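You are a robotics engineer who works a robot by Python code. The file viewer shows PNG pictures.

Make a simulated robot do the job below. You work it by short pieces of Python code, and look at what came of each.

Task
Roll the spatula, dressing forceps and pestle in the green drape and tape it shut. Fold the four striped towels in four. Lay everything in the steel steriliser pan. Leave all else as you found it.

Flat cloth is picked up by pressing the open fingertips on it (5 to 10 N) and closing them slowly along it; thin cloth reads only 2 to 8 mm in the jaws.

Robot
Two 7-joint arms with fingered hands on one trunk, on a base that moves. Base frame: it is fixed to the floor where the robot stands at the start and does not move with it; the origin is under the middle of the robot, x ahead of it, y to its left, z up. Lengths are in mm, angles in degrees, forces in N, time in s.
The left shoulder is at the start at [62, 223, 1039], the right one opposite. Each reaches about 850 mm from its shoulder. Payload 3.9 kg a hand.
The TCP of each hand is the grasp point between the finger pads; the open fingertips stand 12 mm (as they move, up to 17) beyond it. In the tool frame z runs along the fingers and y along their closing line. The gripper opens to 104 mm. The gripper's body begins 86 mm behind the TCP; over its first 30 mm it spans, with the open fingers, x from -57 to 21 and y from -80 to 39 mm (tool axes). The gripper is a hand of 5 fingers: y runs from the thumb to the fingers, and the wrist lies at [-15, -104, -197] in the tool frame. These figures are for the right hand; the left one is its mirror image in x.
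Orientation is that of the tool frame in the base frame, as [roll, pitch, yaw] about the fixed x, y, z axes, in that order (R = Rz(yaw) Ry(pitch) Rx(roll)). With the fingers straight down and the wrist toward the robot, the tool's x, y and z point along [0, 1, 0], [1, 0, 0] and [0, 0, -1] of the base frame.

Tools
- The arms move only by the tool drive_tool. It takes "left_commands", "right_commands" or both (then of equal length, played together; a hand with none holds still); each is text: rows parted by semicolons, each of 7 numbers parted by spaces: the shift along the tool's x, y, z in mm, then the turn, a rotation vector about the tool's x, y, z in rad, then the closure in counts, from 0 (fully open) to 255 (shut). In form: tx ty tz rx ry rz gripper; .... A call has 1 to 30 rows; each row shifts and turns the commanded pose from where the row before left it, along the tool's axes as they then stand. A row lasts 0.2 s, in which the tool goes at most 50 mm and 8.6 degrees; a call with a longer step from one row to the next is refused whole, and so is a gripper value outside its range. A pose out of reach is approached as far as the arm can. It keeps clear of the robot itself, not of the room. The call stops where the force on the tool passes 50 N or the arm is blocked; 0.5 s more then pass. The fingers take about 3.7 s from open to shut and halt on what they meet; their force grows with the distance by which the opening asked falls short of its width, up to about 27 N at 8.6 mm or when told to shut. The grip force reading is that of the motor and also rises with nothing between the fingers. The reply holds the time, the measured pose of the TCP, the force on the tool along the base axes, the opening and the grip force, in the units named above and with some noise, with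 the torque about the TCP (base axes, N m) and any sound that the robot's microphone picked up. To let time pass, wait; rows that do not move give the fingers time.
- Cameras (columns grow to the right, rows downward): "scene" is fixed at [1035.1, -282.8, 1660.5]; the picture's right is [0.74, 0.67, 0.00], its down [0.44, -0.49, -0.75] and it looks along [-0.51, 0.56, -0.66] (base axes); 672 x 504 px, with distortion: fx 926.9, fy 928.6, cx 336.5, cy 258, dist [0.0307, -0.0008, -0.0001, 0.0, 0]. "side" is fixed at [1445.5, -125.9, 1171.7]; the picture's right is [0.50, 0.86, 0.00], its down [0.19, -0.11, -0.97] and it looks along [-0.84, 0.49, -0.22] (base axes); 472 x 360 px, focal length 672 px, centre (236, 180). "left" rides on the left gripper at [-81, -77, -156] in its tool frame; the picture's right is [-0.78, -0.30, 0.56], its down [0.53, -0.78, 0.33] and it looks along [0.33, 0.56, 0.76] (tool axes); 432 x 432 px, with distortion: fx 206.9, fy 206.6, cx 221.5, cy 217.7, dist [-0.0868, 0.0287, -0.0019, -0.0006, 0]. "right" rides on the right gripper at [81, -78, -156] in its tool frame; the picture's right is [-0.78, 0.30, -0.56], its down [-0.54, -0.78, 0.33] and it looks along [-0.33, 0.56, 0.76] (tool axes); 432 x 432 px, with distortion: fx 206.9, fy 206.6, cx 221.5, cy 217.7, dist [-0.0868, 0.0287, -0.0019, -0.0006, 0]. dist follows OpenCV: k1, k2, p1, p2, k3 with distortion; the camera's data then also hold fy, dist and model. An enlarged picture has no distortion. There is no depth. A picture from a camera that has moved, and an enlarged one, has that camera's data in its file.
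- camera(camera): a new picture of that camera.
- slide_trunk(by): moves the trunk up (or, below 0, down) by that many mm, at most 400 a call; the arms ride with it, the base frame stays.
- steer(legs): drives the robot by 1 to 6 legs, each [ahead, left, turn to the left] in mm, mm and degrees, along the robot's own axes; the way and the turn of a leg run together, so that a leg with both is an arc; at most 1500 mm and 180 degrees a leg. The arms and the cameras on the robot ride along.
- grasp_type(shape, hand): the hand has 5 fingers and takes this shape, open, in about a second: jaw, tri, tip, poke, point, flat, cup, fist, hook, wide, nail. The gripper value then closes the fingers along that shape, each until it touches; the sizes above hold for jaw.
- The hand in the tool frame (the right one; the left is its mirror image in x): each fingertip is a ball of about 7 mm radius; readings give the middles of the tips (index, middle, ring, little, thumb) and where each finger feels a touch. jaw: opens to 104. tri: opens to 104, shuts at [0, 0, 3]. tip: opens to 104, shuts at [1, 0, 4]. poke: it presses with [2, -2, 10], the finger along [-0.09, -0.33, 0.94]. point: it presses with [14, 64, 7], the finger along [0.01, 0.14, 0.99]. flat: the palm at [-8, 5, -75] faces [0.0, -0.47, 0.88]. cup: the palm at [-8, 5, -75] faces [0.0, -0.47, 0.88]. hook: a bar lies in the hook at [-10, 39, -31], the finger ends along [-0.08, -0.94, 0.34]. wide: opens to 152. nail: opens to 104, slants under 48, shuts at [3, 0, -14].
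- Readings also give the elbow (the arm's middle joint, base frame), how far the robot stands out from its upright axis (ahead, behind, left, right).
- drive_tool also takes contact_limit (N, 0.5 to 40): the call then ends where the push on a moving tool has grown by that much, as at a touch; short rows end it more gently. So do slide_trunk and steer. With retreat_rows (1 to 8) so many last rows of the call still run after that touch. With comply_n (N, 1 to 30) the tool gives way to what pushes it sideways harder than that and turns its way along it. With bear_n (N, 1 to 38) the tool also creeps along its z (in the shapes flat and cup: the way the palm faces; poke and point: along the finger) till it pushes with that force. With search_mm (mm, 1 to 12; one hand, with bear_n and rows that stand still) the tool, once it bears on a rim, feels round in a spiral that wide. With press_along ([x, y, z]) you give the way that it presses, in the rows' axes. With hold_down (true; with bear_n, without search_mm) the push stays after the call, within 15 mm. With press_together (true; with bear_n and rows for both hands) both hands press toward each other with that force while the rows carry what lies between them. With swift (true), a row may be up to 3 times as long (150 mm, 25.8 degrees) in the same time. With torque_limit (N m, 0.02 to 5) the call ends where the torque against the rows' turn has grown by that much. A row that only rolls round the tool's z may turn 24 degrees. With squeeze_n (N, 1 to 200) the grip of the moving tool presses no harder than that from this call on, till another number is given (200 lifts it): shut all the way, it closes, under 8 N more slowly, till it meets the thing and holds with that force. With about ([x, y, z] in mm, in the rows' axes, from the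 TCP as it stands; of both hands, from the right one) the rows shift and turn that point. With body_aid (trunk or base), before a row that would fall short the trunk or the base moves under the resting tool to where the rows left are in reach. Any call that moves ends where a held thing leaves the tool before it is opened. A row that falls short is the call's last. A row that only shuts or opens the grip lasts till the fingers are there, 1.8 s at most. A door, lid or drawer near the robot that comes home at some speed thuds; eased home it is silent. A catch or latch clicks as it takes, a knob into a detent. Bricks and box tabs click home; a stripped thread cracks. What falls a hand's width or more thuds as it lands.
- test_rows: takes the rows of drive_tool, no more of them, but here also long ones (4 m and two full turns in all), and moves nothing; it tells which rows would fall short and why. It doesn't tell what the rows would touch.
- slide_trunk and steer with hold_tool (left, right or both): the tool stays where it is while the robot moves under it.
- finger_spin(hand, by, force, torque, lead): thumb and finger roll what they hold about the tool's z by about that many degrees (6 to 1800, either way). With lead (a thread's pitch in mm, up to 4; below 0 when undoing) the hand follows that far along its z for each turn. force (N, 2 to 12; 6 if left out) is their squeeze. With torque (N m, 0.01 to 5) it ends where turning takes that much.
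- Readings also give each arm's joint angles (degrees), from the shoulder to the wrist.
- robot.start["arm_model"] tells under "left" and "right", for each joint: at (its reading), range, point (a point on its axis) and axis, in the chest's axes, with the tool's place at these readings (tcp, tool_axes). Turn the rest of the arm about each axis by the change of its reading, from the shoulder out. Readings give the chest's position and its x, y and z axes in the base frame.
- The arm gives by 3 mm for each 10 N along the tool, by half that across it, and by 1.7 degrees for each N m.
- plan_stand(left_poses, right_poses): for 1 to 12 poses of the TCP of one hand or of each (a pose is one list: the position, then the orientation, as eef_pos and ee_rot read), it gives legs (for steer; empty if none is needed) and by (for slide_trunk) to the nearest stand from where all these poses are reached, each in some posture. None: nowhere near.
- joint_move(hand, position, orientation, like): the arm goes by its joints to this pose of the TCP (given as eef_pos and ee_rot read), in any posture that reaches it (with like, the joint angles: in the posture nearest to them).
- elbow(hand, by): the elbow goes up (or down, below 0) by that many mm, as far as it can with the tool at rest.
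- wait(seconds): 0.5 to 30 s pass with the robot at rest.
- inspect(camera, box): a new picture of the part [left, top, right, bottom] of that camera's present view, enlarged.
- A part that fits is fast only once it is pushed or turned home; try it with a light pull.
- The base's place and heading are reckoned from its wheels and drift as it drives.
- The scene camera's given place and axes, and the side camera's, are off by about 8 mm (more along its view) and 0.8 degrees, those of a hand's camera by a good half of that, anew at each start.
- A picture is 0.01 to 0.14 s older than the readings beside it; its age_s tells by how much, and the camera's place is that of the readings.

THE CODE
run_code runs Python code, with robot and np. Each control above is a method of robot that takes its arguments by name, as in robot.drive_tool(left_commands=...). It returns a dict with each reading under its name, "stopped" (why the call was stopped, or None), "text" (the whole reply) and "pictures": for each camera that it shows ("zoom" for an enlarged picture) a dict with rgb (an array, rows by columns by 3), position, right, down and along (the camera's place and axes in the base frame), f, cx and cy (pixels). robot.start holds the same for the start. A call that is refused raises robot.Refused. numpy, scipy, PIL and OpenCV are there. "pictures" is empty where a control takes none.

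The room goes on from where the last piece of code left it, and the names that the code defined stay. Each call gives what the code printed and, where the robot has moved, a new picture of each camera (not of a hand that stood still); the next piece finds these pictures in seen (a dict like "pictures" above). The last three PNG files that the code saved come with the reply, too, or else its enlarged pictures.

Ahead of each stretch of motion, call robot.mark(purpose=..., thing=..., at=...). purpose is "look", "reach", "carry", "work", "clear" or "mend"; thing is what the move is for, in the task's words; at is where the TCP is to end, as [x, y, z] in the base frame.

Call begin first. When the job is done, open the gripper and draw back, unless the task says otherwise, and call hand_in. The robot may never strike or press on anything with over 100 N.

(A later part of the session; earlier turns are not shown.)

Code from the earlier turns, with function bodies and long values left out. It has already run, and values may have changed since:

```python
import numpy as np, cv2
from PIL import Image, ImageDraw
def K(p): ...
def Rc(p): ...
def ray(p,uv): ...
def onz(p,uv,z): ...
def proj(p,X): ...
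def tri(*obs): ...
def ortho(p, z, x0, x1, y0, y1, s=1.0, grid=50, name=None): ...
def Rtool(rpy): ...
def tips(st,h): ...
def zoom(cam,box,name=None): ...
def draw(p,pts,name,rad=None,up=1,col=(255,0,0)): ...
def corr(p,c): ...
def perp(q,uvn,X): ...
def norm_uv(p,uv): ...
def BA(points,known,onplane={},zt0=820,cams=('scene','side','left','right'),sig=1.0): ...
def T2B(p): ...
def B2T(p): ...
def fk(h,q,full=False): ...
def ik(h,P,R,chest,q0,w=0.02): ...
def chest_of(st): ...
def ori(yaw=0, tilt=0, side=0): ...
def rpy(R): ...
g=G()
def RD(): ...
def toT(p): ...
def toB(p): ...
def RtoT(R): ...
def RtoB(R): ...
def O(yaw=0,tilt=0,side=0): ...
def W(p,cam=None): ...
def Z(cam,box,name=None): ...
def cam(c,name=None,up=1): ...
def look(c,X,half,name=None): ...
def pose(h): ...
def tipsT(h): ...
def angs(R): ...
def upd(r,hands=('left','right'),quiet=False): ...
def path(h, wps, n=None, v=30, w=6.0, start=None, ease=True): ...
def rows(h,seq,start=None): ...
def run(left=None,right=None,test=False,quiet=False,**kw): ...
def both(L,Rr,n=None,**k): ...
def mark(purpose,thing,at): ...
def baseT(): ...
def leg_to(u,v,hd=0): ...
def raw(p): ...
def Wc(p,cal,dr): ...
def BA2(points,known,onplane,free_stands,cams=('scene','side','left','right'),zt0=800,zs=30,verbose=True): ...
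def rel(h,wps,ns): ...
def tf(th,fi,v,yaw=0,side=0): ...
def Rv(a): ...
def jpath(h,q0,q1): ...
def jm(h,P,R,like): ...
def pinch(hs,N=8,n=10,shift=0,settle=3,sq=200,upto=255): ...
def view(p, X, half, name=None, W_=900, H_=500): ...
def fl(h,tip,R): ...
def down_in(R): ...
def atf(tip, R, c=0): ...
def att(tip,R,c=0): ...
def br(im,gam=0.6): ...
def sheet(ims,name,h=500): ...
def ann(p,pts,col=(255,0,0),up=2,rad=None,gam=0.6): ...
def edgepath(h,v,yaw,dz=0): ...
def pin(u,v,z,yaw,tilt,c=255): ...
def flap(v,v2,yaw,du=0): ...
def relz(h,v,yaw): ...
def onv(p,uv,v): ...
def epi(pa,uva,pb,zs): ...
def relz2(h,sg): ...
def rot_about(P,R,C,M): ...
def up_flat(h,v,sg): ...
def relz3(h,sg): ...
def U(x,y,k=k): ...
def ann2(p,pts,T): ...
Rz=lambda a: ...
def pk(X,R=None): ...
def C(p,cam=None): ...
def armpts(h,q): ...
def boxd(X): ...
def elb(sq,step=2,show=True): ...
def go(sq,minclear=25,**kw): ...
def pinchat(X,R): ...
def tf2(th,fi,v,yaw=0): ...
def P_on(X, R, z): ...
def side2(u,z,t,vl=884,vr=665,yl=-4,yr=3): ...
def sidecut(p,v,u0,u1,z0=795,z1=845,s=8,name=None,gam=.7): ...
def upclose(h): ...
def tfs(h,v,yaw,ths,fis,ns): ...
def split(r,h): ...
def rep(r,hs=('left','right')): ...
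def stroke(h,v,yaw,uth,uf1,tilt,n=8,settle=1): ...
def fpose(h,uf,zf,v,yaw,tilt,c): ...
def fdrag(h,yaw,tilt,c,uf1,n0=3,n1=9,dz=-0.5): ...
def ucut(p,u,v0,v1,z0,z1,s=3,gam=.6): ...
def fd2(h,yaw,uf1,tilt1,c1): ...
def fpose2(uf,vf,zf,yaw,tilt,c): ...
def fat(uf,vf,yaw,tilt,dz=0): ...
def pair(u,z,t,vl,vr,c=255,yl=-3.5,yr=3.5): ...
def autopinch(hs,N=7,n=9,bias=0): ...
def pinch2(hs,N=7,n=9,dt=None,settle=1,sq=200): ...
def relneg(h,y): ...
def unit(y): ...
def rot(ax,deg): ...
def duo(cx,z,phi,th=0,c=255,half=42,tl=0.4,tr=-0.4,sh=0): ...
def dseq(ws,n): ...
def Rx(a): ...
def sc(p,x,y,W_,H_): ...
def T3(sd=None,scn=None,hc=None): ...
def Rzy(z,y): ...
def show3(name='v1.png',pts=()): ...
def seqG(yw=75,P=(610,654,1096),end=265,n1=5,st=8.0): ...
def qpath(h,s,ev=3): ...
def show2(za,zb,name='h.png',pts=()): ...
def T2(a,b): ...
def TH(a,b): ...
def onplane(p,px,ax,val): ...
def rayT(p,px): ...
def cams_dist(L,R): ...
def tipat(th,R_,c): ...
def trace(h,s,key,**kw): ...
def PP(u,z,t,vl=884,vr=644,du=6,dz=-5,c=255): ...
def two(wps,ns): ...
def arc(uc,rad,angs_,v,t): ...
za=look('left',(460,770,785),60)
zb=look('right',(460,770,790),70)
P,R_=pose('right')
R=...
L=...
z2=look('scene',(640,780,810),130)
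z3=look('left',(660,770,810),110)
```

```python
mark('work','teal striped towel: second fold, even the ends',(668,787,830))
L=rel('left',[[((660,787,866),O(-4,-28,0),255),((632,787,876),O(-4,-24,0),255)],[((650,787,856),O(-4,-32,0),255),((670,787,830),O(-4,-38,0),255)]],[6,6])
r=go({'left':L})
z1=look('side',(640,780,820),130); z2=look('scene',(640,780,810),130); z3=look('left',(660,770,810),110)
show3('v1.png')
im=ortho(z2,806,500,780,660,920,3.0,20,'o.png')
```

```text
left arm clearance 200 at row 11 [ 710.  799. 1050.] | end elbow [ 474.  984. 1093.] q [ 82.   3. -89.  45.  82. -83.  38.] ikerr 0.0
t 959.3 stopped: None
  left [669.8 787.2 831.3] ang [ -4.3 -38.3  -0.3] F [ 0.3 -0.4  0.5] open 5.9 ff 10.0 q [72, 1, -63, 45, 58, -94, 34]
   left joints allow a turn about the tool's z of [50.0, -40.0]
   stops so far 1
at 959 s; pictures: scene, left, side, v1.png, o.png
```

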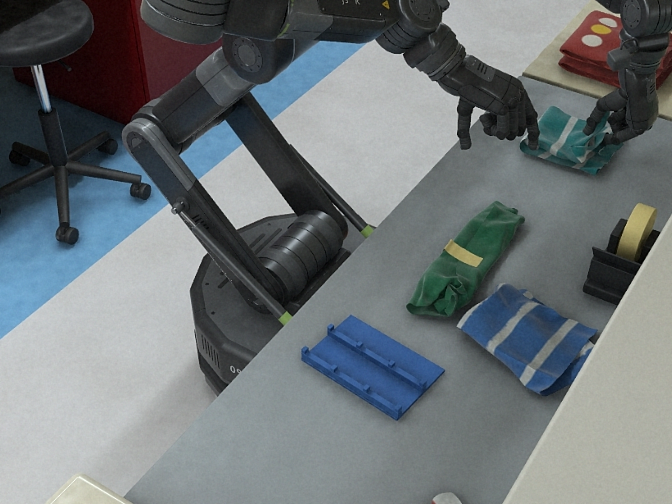

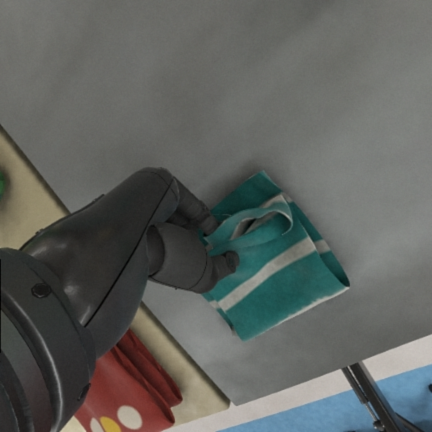

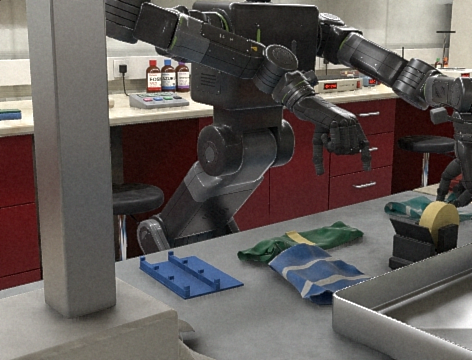

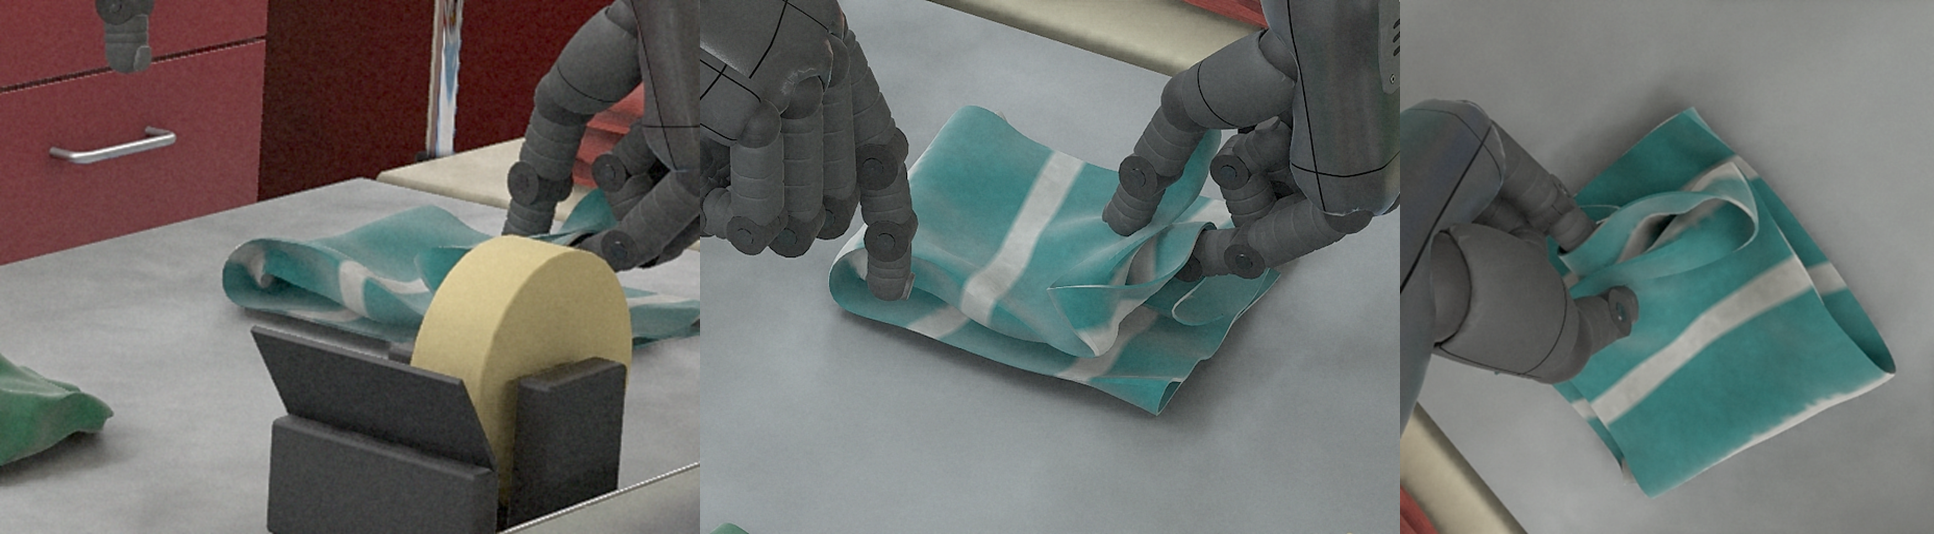

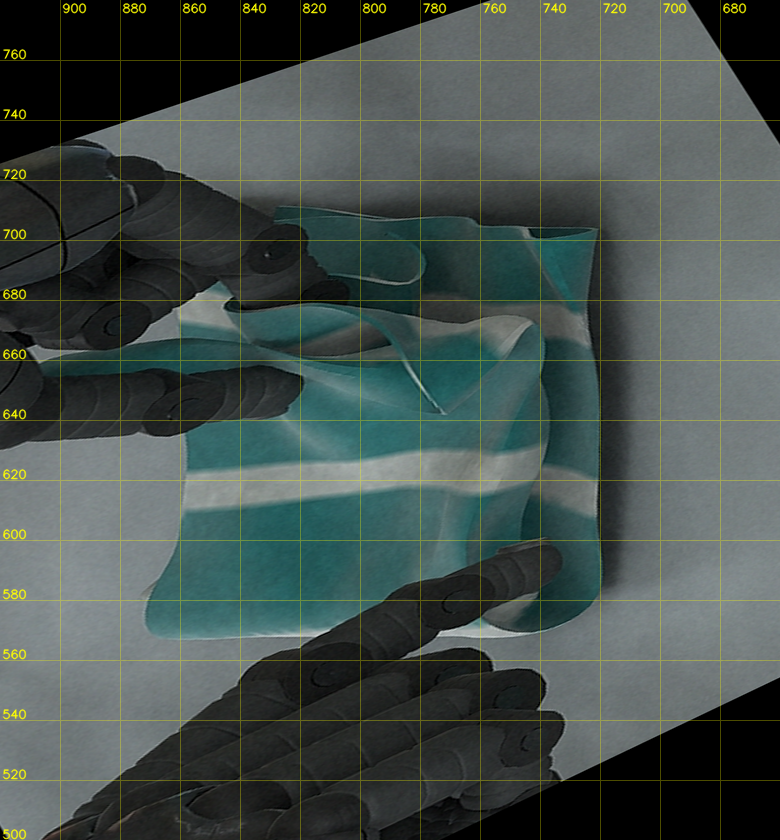

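```python
z1=look('scene',(680,800,820),65); z2=look('right',(680,790,820),80); z3=look('left',(690,790,815),70)
ims=[cv2.resize(ann(z,(),up=2,gam=.6),sz) for z,sz in ((z1,(800,600)),(z2,(600,600)),(z3,(540,540)))]
ims[2]=np.vstack([ims[2],np.zeros((60,540,3),np.uint8)])
Image.fromarray(np.hstack(ims)).save('v1.png')
```

```text
at 959 s; pictures: v1.png
```

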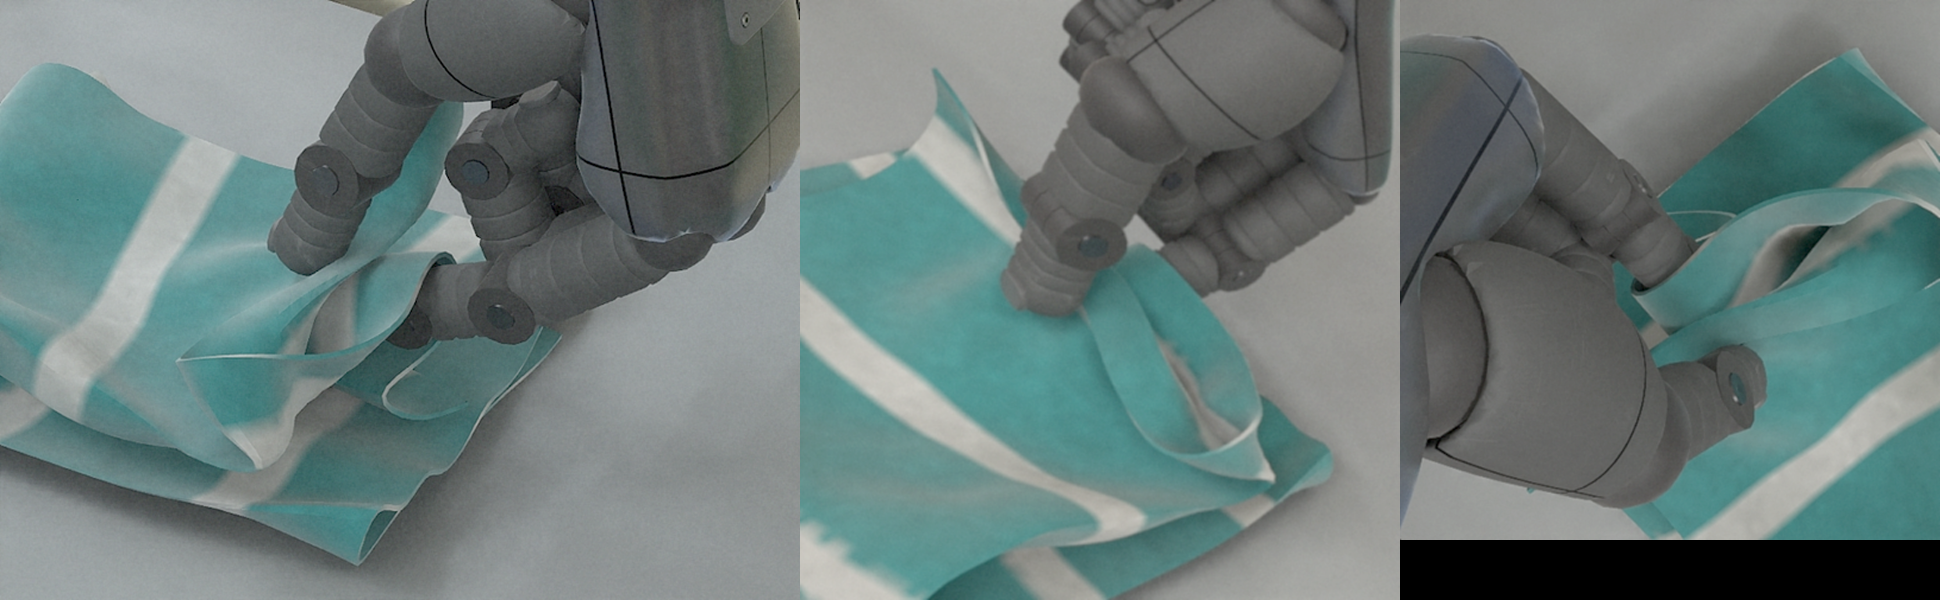

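```python
mark('mend','teal striped towel: reopen the second fold to free a tucked corner',(464,787,813))
L=rel('left',[[((645,787,875),O(-4,-25,0),255),((580,786,908),O(-2,2,0),255),((520,786,895),O(0,28,0),255),((478,786,855),O(0,50,0),255),((460,786,813),O(0,62,0),255)]],[19])
r=go({'left':L})
z1=look('side',(520,790,820),130); z2=look('scene',(560,790,810),170); z3=look('right',(500,800,810),100)
show3('v1.png')
im=ortho(z2,806,420,760,660,920,3.0,20,'o.png')
```

```text
left arm clearance 147 at row 10 [ 420. 1098. 1004.] | end elbow [ 119. 1078.  844.] q [ -4.  20. -66. 109. -99. -68.  96.] ikerr 0.1
t 964.3 stopped: None
  left [460.8 785.3 811.9] ang [ 0.3 62.2  0. ] F [ 0.3 -0.2  0.7] open 6.0 ff 10.1 q [33, 21, -108, 109, -75, -105, 98]
   left joints allow a turn about the tool's z of [260.0, -100.0]
   stops so far 1
at 964 s; pictures: scene, left, side, v1.png, o.png
```

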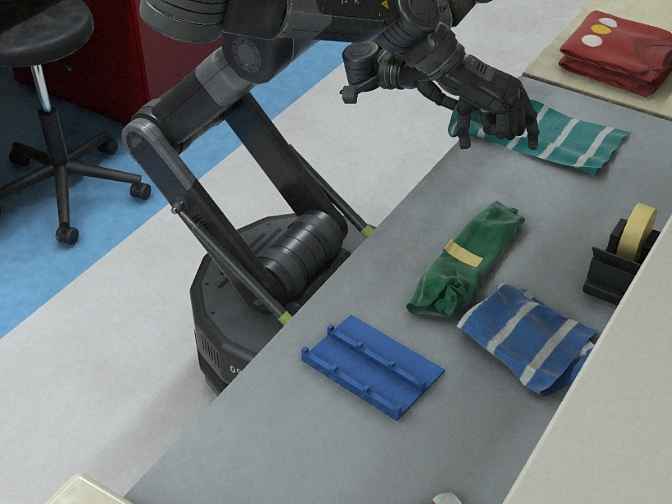

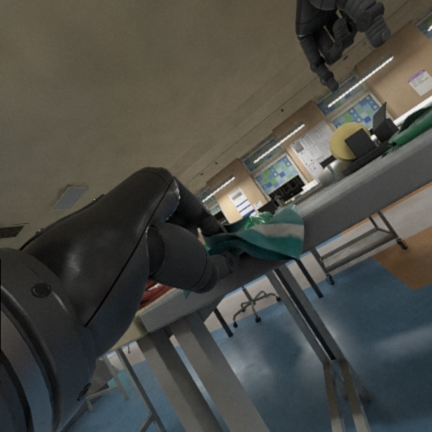

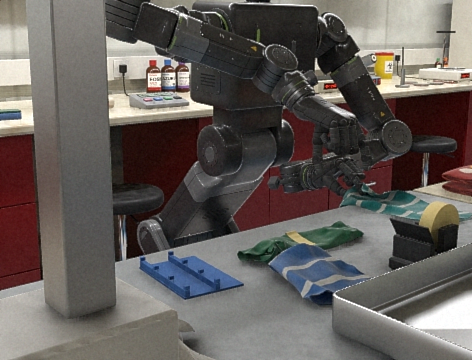

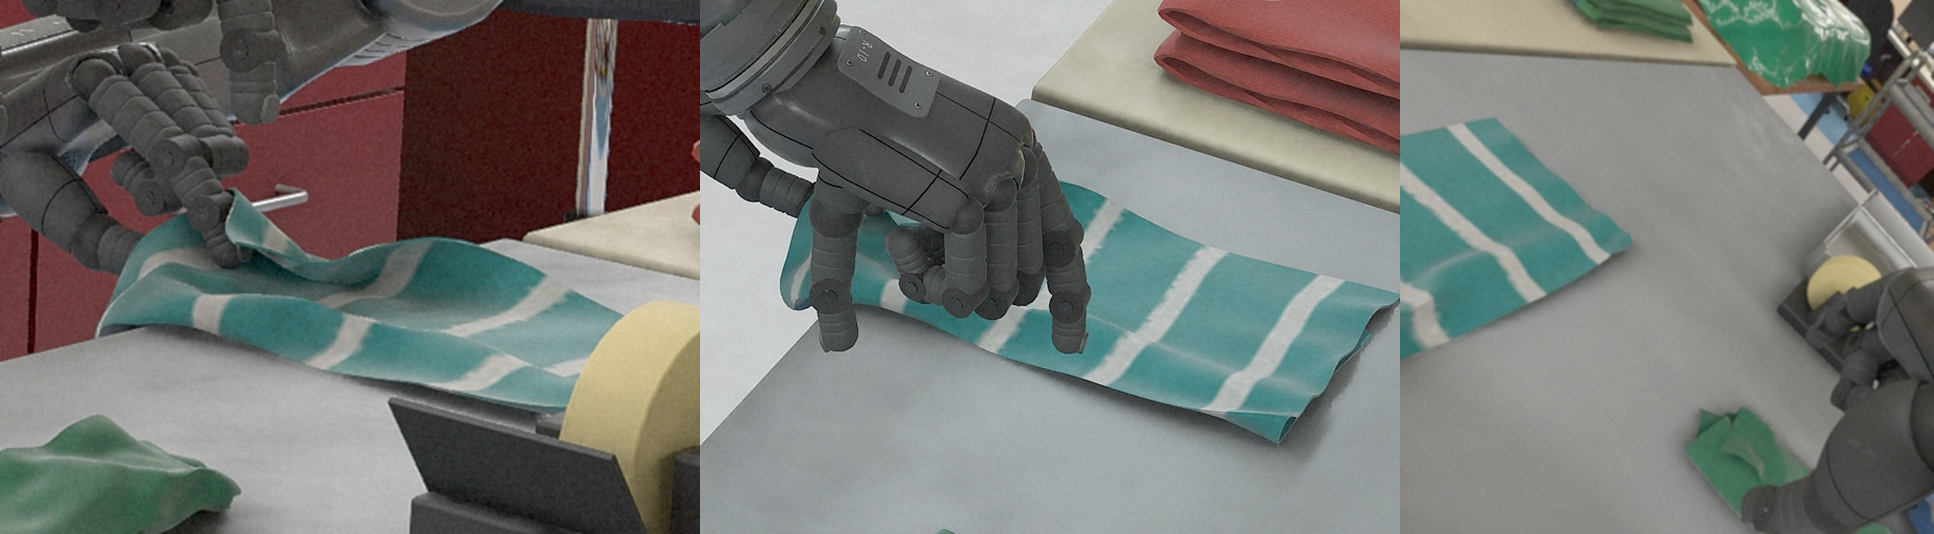

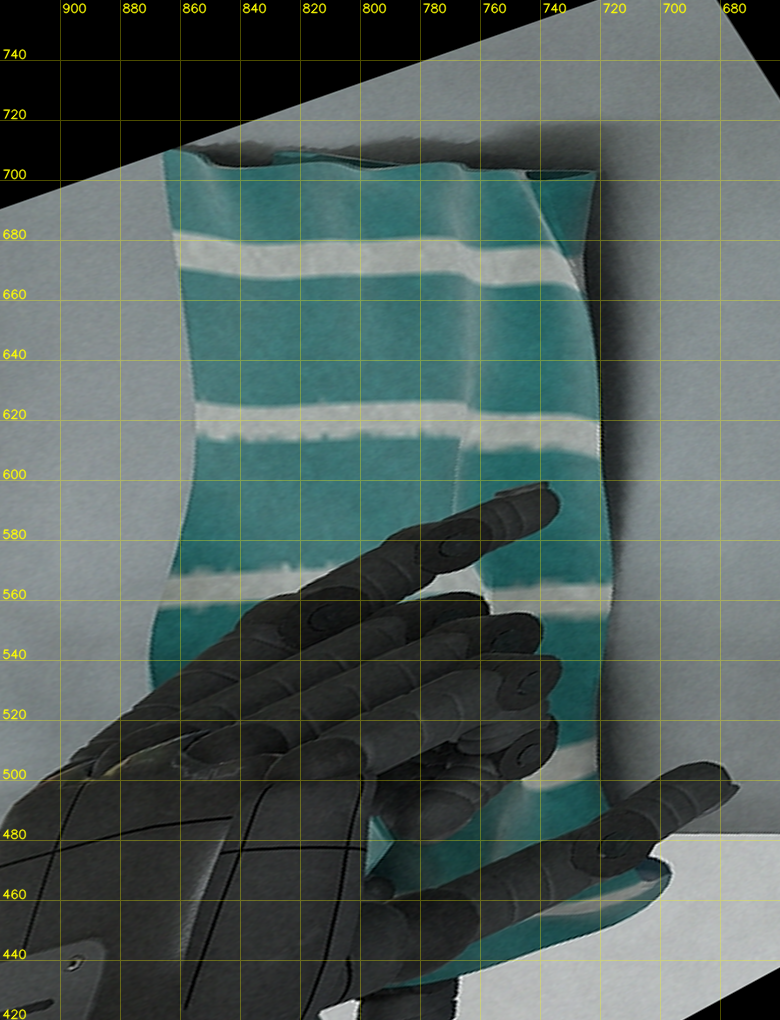

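```python
mark('mend','teal striped towel: pin the strip',(590,760,812))
R=rel('right',[[((595,680,890),O(6,4,0),70),((590,758,850),O(0,0,0),80),((590,760,820),O(0,0,0),80)]],[11])
print(cams_dist([(*pose('left'),0)]*len(R),R))
r=go({'right':R}); r=run(right=[(*pose('right'),80)]*5,bear_n=6); rep(r,['right'])
mark('mend','teal striped towel: slide the grip to the open side',(463,832,813))
P,R_=pose('left')
L=rel('left',[(P,R_,222),[((463,810,814),O(0,62,0),222),((464,833,814),O(0,62,0),222)]],[2,8])
r=trace('left',L,None)
z1=look('side',(490,810,820),110); z2=look('scene',(490,820,810),110); z3=look('right',(490,820,810),90)
show3('v1.png')
```

```text
220.0
right arm clearance 167 at row 10 [ 486.  745. 1017.] | end elbow [ 447.  446. 1047.] q [ 73.  20. -93. 105.  32. -84.  90.] ikerr 0.0
t 967.6 stopped: None
  right [590.7 759.8 820. ] ang [-0.1 -0.2 -0.2] F [0.5 0.  0.2] open 73.5 ff 0.0 q [94, 15, -116, 105, 44, -71, 107]
   right joints allow a turn about the tool's z of [100.0, -60.0]
   stops so far 1
t 969.1 stopped: None
  right [591.2 760.9 813.2] ang [-0.1 -0.1 -0.1] F [-0.5  0.3  8.1] open 58.7 ff 1.2 q [92, 15, -116, 104, 43, -71, 107]
   left_mean force [0.59, -0.68, 0.44]
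   right_mean force [0.13, 0.02, 3.67]
   right joints allow a turn about the tool's z of [110.0, -60.0]
   stops so far 1
right [[626.2, 760.2, 809.3], [587.7, 752.3, 866.5], [584.9, 736.1, 874.7], [553.8, 761.1, 808.7]] Nt,Nf [ 4.1 -0.5] [-0.03, 0.16, 0.0] [-0.5, 0.2, 8.1] c 80
t 972.3 stopped: None
  left [463.4 832.3 814.1] ang [-0.1 62.1 -0. ] F [ 0.2 -0.8  0.3] open 13.2 ff 0.0 q [28, 31, -101, 114, -79, -98, 100]
   left joints allow a turn about the tool's z of [270.0, -120.0]
   stops so far 1
at 973 s; pictures: scene, right, left, side, v1.png
```

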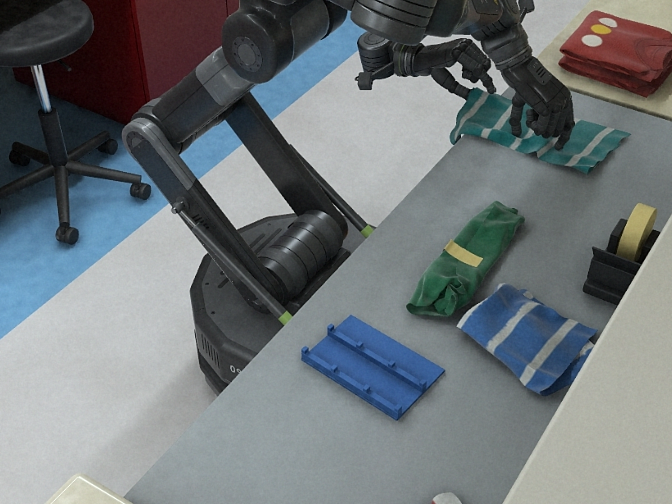

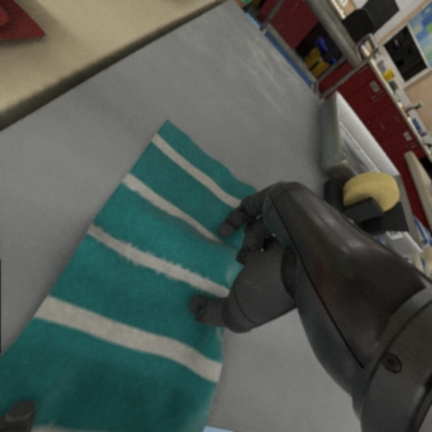

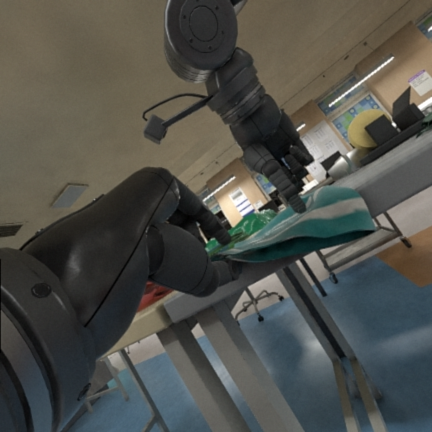

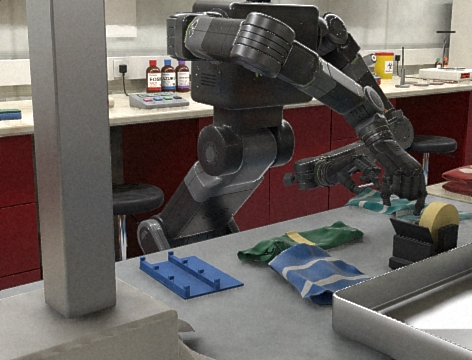

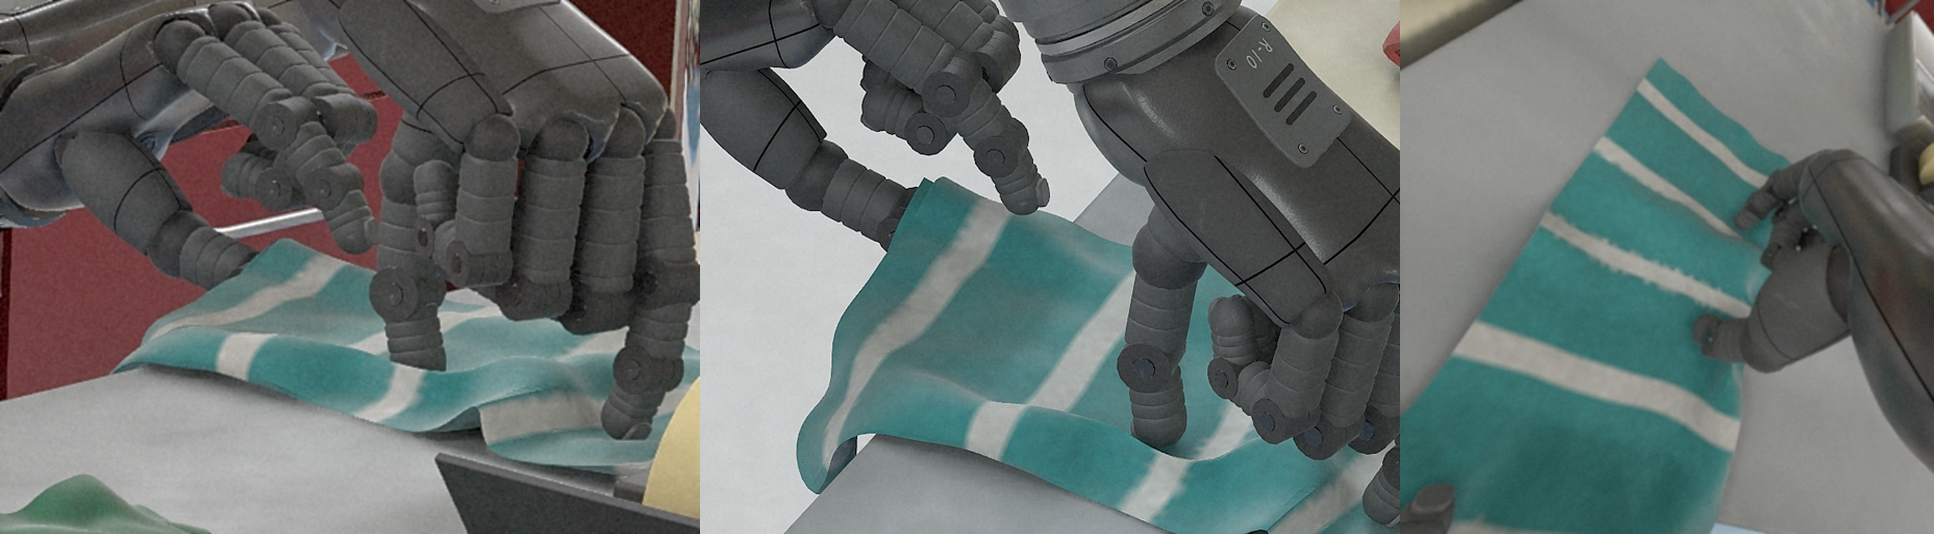

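```python
for zz in (810,815,820): print(onplane(z2,sc(z2,922-700,180,700,534),2,zz).round(), onplane(z2,sc(z2,940-700,177,700,534),2,zz).round())
print(tipsT('left').round()[[0,4]])
za=look('left',(450,835,812),35); zb=look('scene',(452,835,815),40)
Image.fromarray(np.hstack([cv2.resize(ann(za,(),up=2,gam=.6),(800,800)),cv2.resize(ann(zb,(),up=2,gam=.6),(1066,800))])).save('h.png')
```

```text
[433. 844. 810.] [438. 849. 810.]
[437. 836. 815.] [441. 841. 815.]
[440. 829. 820.] [444. 834. 820.]
[[473. 832. 825.]
 [459. 832. 800.]]
at 973 s; pictures: h.png
```

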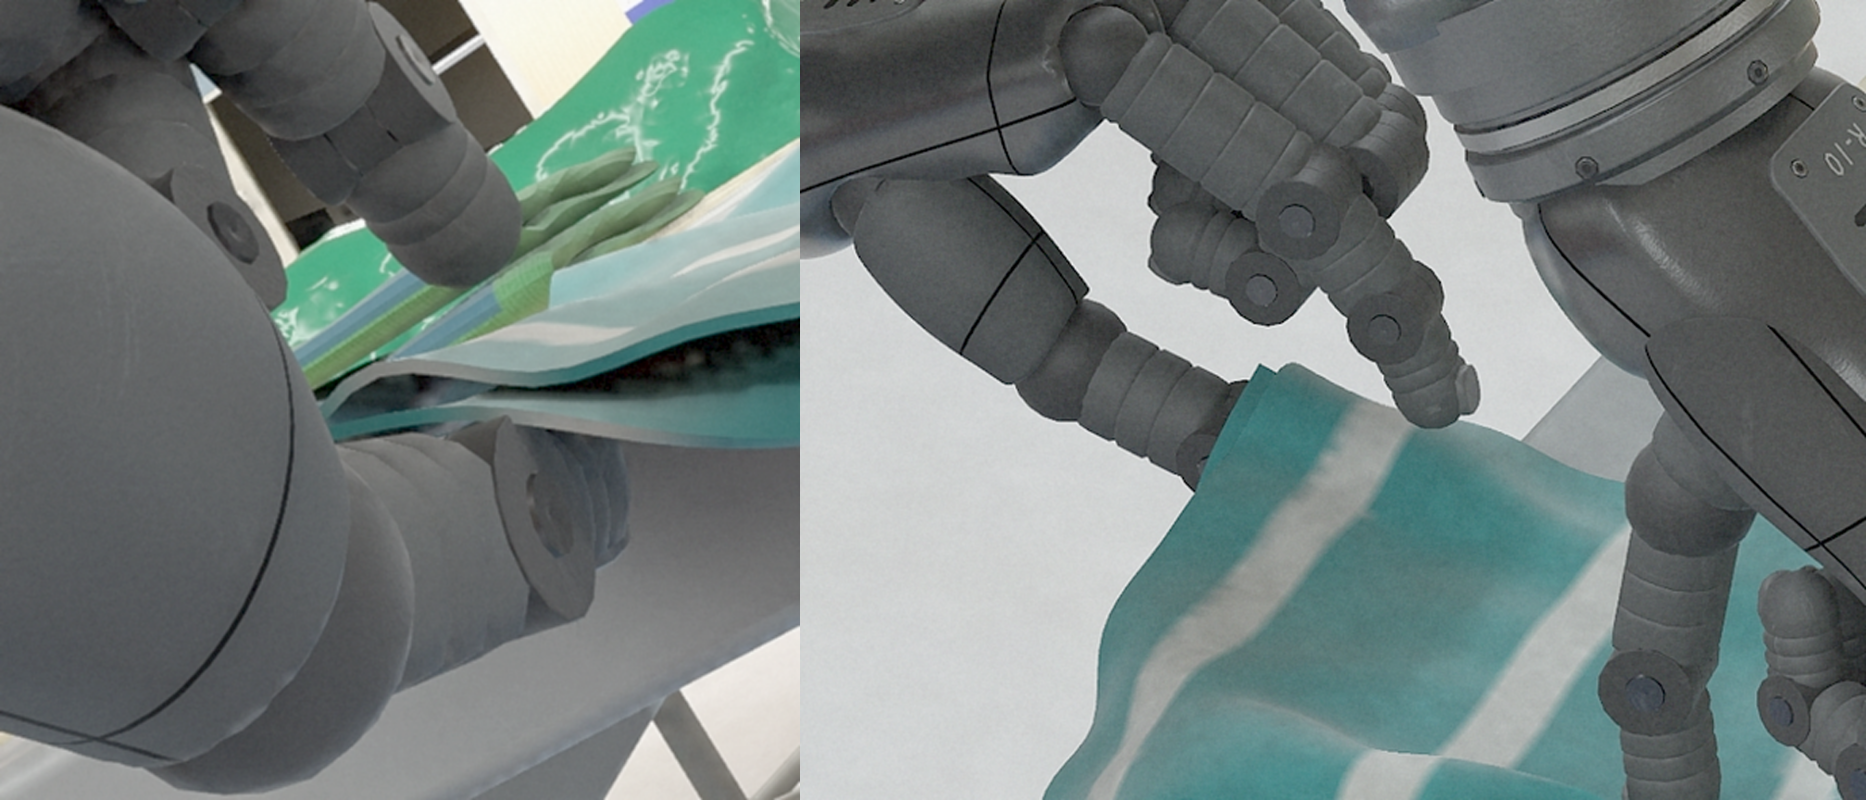

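```python
L=rel('left',[((461,821,813),O(0,62,0),222),((461,821,813),O(0,62,0),255),((461,821,813),O(0,62,0),255)],[3,2,2])
r=run(left=L,squeeze_n=10); print(g.st['left_opening'])
mark('work','teal striped towel: second fold',(670,821,830))
P,R_=pose('right')
R=rel('right',[[(P+[0,-3,30],R_,60),((600,680,885),O(8,5,0),60),((660,590,925),O(15,12,0),60)],((660,590,925),O(15,12,0),60)],[11,14])
L=rel('left',[(*pose('left')[:2],255),[((472,821,856),O(0,50,0),255),((510,821,893),O(0,28,0),255),((562,821,905),O(0,2,0),255),((615,821,892),O(0,-20,0),255),((652,821,861),O(0,-33,0),255),((670,821,831),O(0,-38,0),255)]],[5,20])
print(cams_dist(L,R))
r=go({'left':L,'right':R})
z1=look('right',(640,780,820),120); z2=look('scene',(640,780,810),130); z3=look('left',(660,780,810),110)
show3('v1.png')
im=ortho(z2,806,500,780,660,920,3.0,20,'o.png')
```

```text
t 975.2 stopped: None
  left [461.2 820.6 813.2] ang [-0.1 62.1 -0. ] F [ 0.5 -0.6  0.3] open 9.4 ff 9.6 q [27, 29, -101, 112, -79, -98, 98]
   left_mean force [0.57, -0.45, 0.33]
   right_mean force [-0.23, -0.48, 7.56]
   left joints allow a turn about the tool's z of [270.0, -110.0]
   stops so far 1
9.4
101.0
left arm clearance 101 at row 16 [ 372. 1065.  927.] | end elbow [ 471. 1018. 1094.] q [ 82.   9. -89.  50.  83. -83.  41.] ikerr 0.1
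right arm clearance 169 at row 0 [ 487.  746. 1019.] | end elbow [ 349.  295. 1063.] q [ 66.  52. -68. 114.  40. -62.  50.] ikerr 0.0
t 981.6 stopped: None
  left [669.6 821.5 829.9] ang [  0.2 -38.2   0.1] F [ 0.1 -0.5  0.7] open 6.4 ff 10.3 q [68, 5, -56, 51, 51, -98, 36]
  right [660.1 589.9 921. ] ang [15.1 11.9 -0.1] F [0.6 0.3 0.2] open 81.2 ff 0.0 q [109, 50, -122, 114, 39, -43, 78]
   left joints allow a turn about the tool's z of [60.0, -40.0]
   right joints allow a turn about the tool's z of [130.0, -30.0]
   stops so far 1
at 982 s; pictures: scene, right, left, side, v1.png, o.png
```

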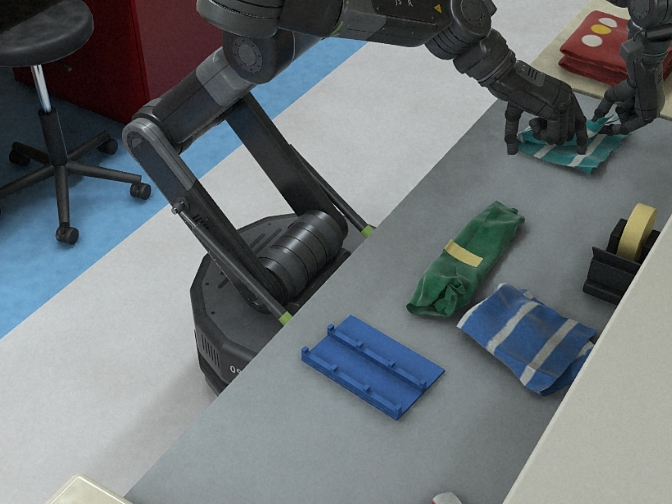

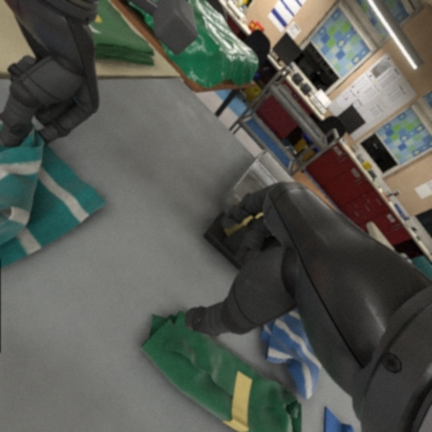

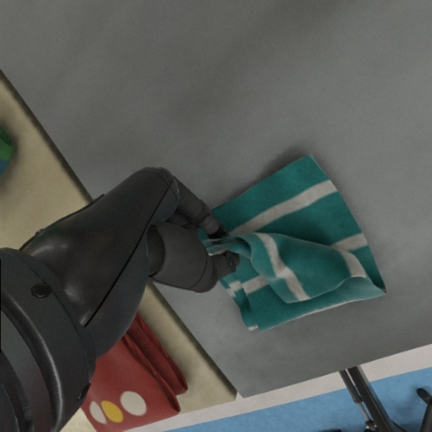

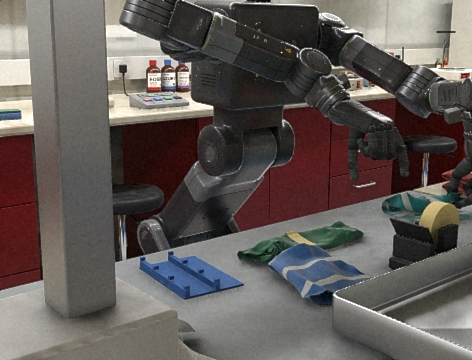

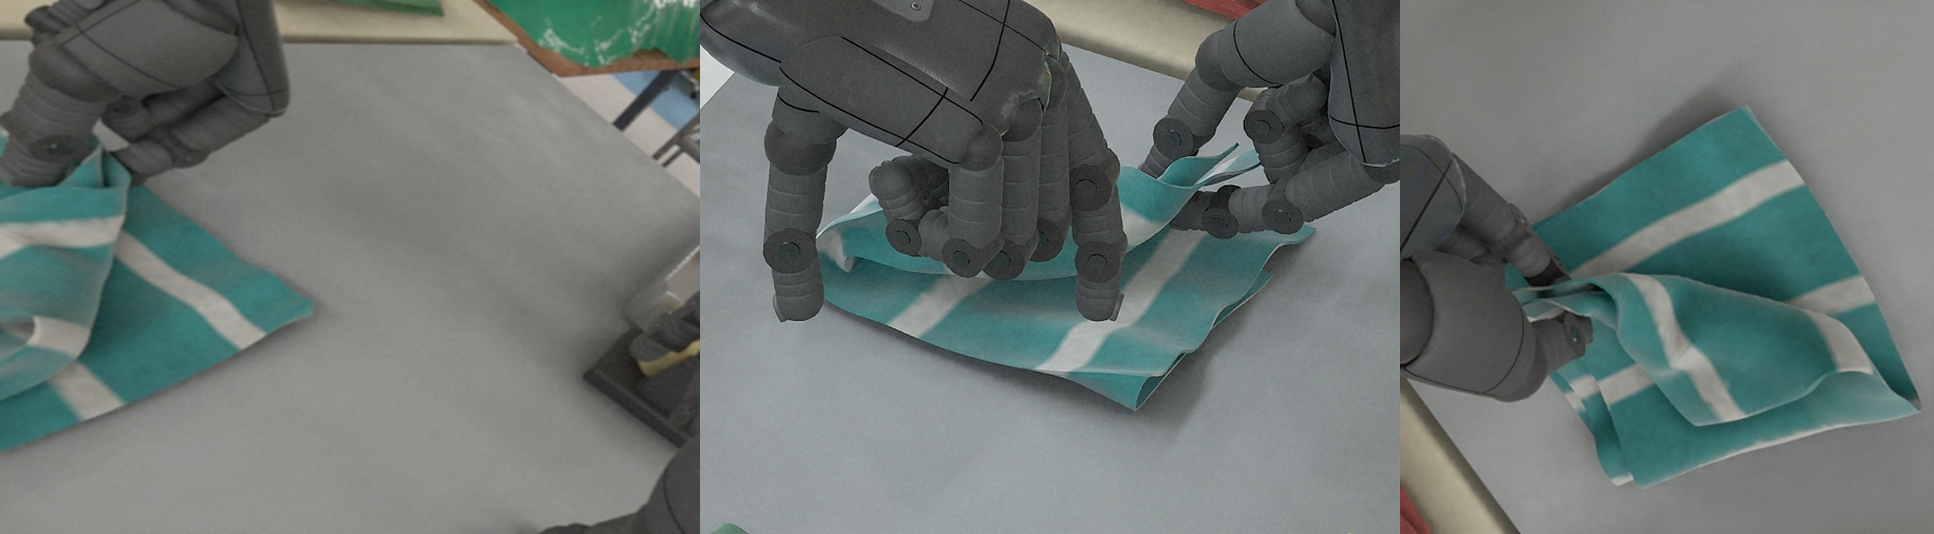

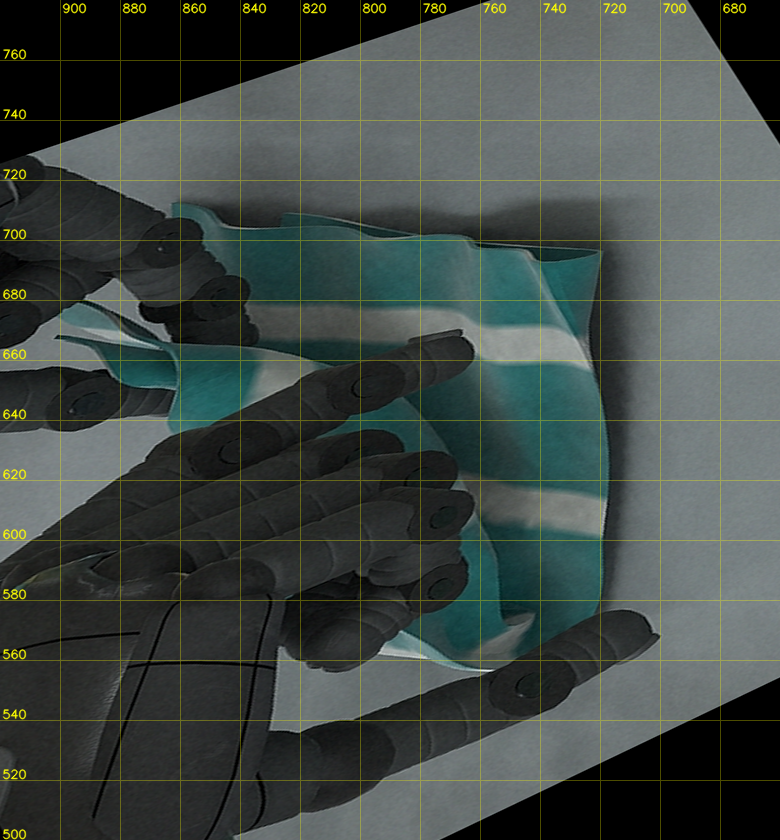

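```python
z1=look('side',(600,780,830),80); z2=look('scene',(600,780,825),80); z3=look('left',(610,780,825),75)
show3('v1.png')
```

```text
at 982 s; pictures: v1.png
```

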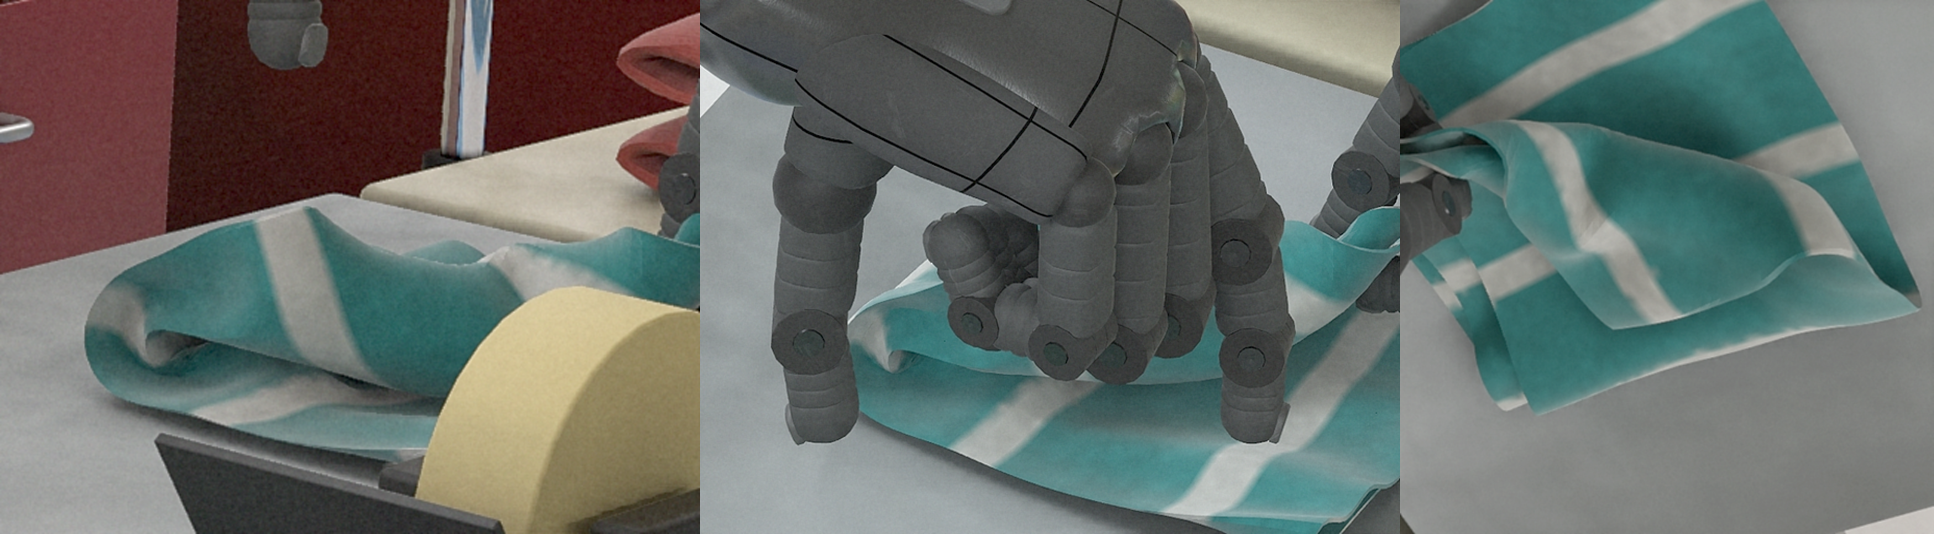

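```python
T3(sd=(280,216),hc=(1828,254)); T3(sd=(500,254),hc=(1665,320)); T3(sd=(445,243),hc=(1612,328)); T3(sd=(380,245),hc=(1760,285)); T3(sd=(625,228),hc=(1510,190))
for zz in (815,825,835): print([onplane(z3,sc(z3,x-1400,y,534,534),2,zz).round() for x,y in ((1612,328),(1665,320),(1750,295),(1555,260),(1515,195),(1680,150))])
```

```text
[606.2 741.2 849.7] [1.5 1.5]
[617.4 789.6 842.1] [15.3 15.3]
[605.1 802.9 834.5] [4.5 4.5]
[611.2 761.5 845. ] [9.2 9.2]
[657.8 798.8 847.2] [2. 2.]
[array([588., 808., 815.]), array([584., 792., 815.]), array([580., 765., 815.]), array([618., 810., 815.]), array([644., 808., 815.]), array([631., 757., 815.])]
[array([595., 805., 825.]), array([590., 789., 825.]), array([587., 764., 825.]), array([623., 807., 825.]), array([647., 805., 825.]), array([635., 756., 825.])]
[array([601., 801., 835.]), array([596., 787., 835.]), array([593., 763., 835.]), array([627., 803., 835.]), array([650., 802., 835.]), array([639., 756., 835.])]
at 982 s; pictures: none, as the robot has not moved
```

```python
mark('mend','teal striped towel: take the flopped corner',(616,780,836))
Rf=O(15,40,0)
R=rel('right',[[((610,660,905),O(15,22,0),120),tipat((562,750,856),O(15,36,0),175),tipat((584,772,828),Rf,182)],tipat((606,778,819),Rf,182)],[13,4])
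print(cams_dist([(*pose('left'),0)]*len(R),R))
r=go({'right':R})
z1=look('right',(610,780,830),70); z2=look('scene',(610,780,825),90); z3=look('left',(620,780,825),80)
show3('v1.png')
```

```text
189.0
right arm clearance 82 at row 16 [424. 714. 919.] | end elbow [280. 453. 864.] q [ 25.  18. -58. 109. -34. -54.  62.] ikerr 0.0
t 986.3 stopped: None
  right [620.8 781.9 836.3] ang [14.6 40.1  0.4] F [0.8 1.3 0.6] open 27.3 ff 0.0 q [77, 20, -118, 109, -19, -80, 114]
   right joints allow a turn about the tool's z of [110.0, -230.0]
   stops so far 1
at 986 s; pictures: scene, right, side, v1.png
```

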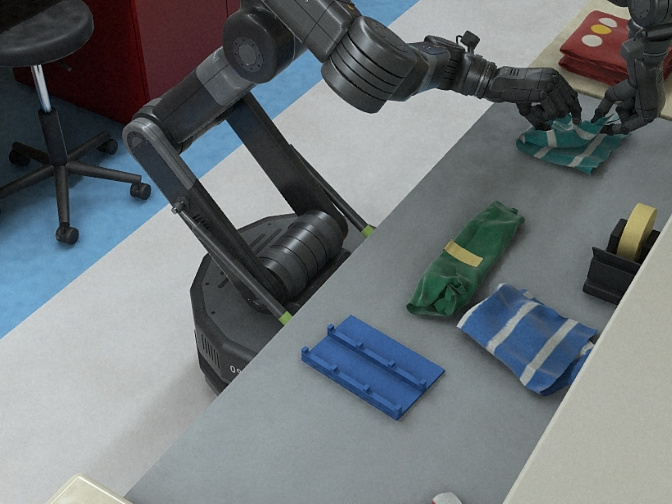

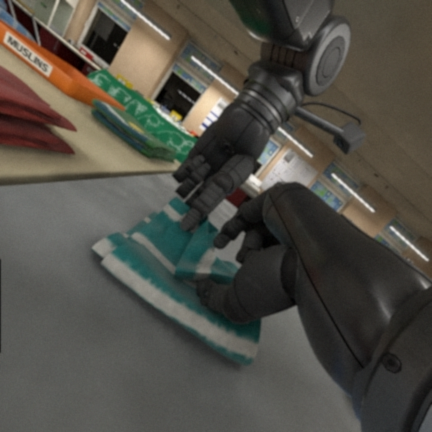

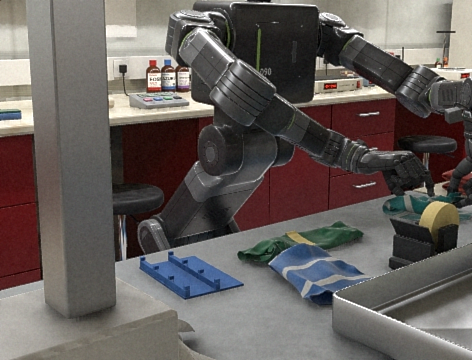

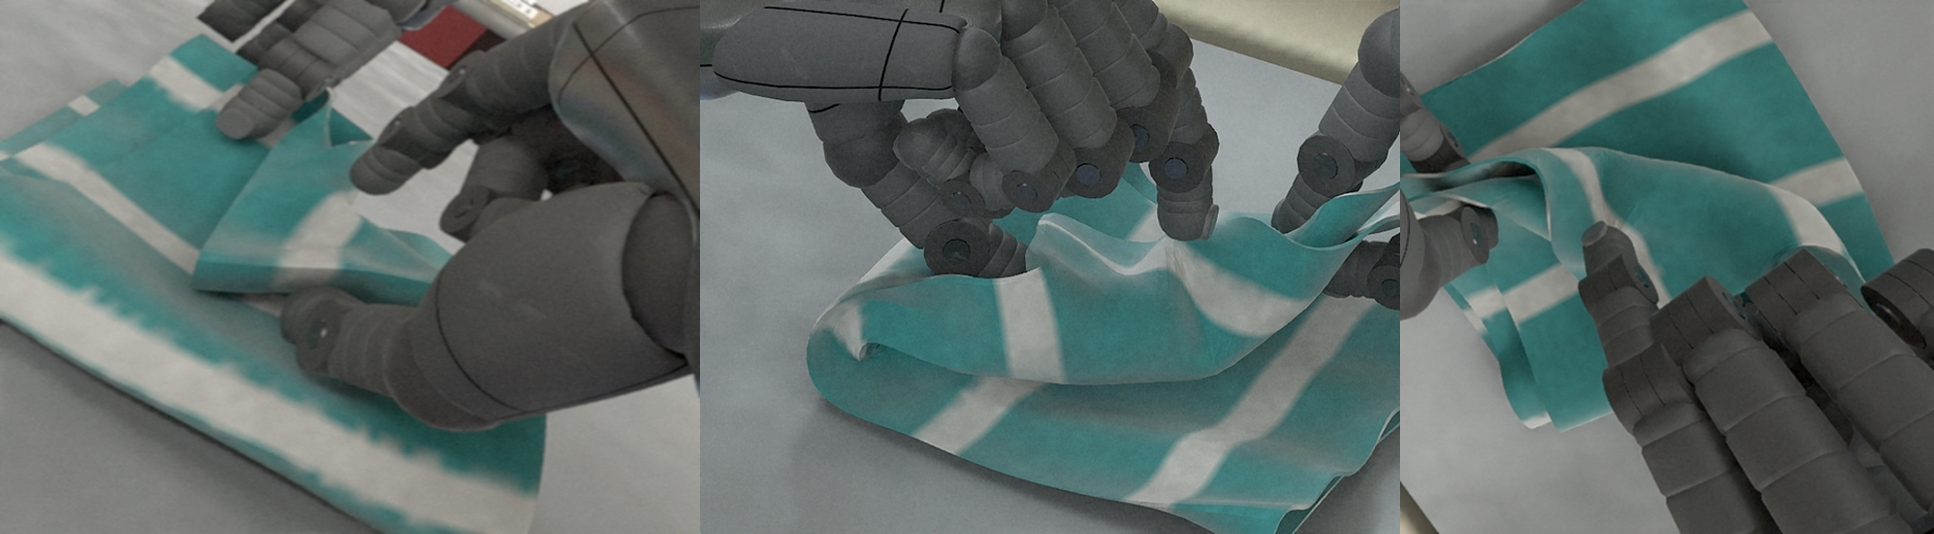

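```python
P,R_=pose('right')
R=rel('right',[(P+[5,2,-1],R_,190),(P+[5,2,-1],R_,255),(P+[5,2,-1],R_,255)],[2,5,2])
r=run(right=R,squeeze_n=9)
z1=look('right',(620,780,830),70); z2=look('scene',(620,780,825),90); z3=look('left',(620,780,825),80)
show3('v1.png')
```

```text
t 989.1 stopped: None
  right [625.4 783.9 834.7] ang [14.6 40.1  0.4] F [0.6 1.5 0.7] open 7.6 ff 8.9 q [76, 20, -118, 108, -19, -79, 114]
   left_mean force [0.13, -0.42, 0.57]
   right_mean force [0.43, 1.49, 0.8]
   right joints allow a turn about the tool's z of [110.0, -230.0]
   stops so far 1
at 989 s; pictures: scene, right, side, v1.png
```

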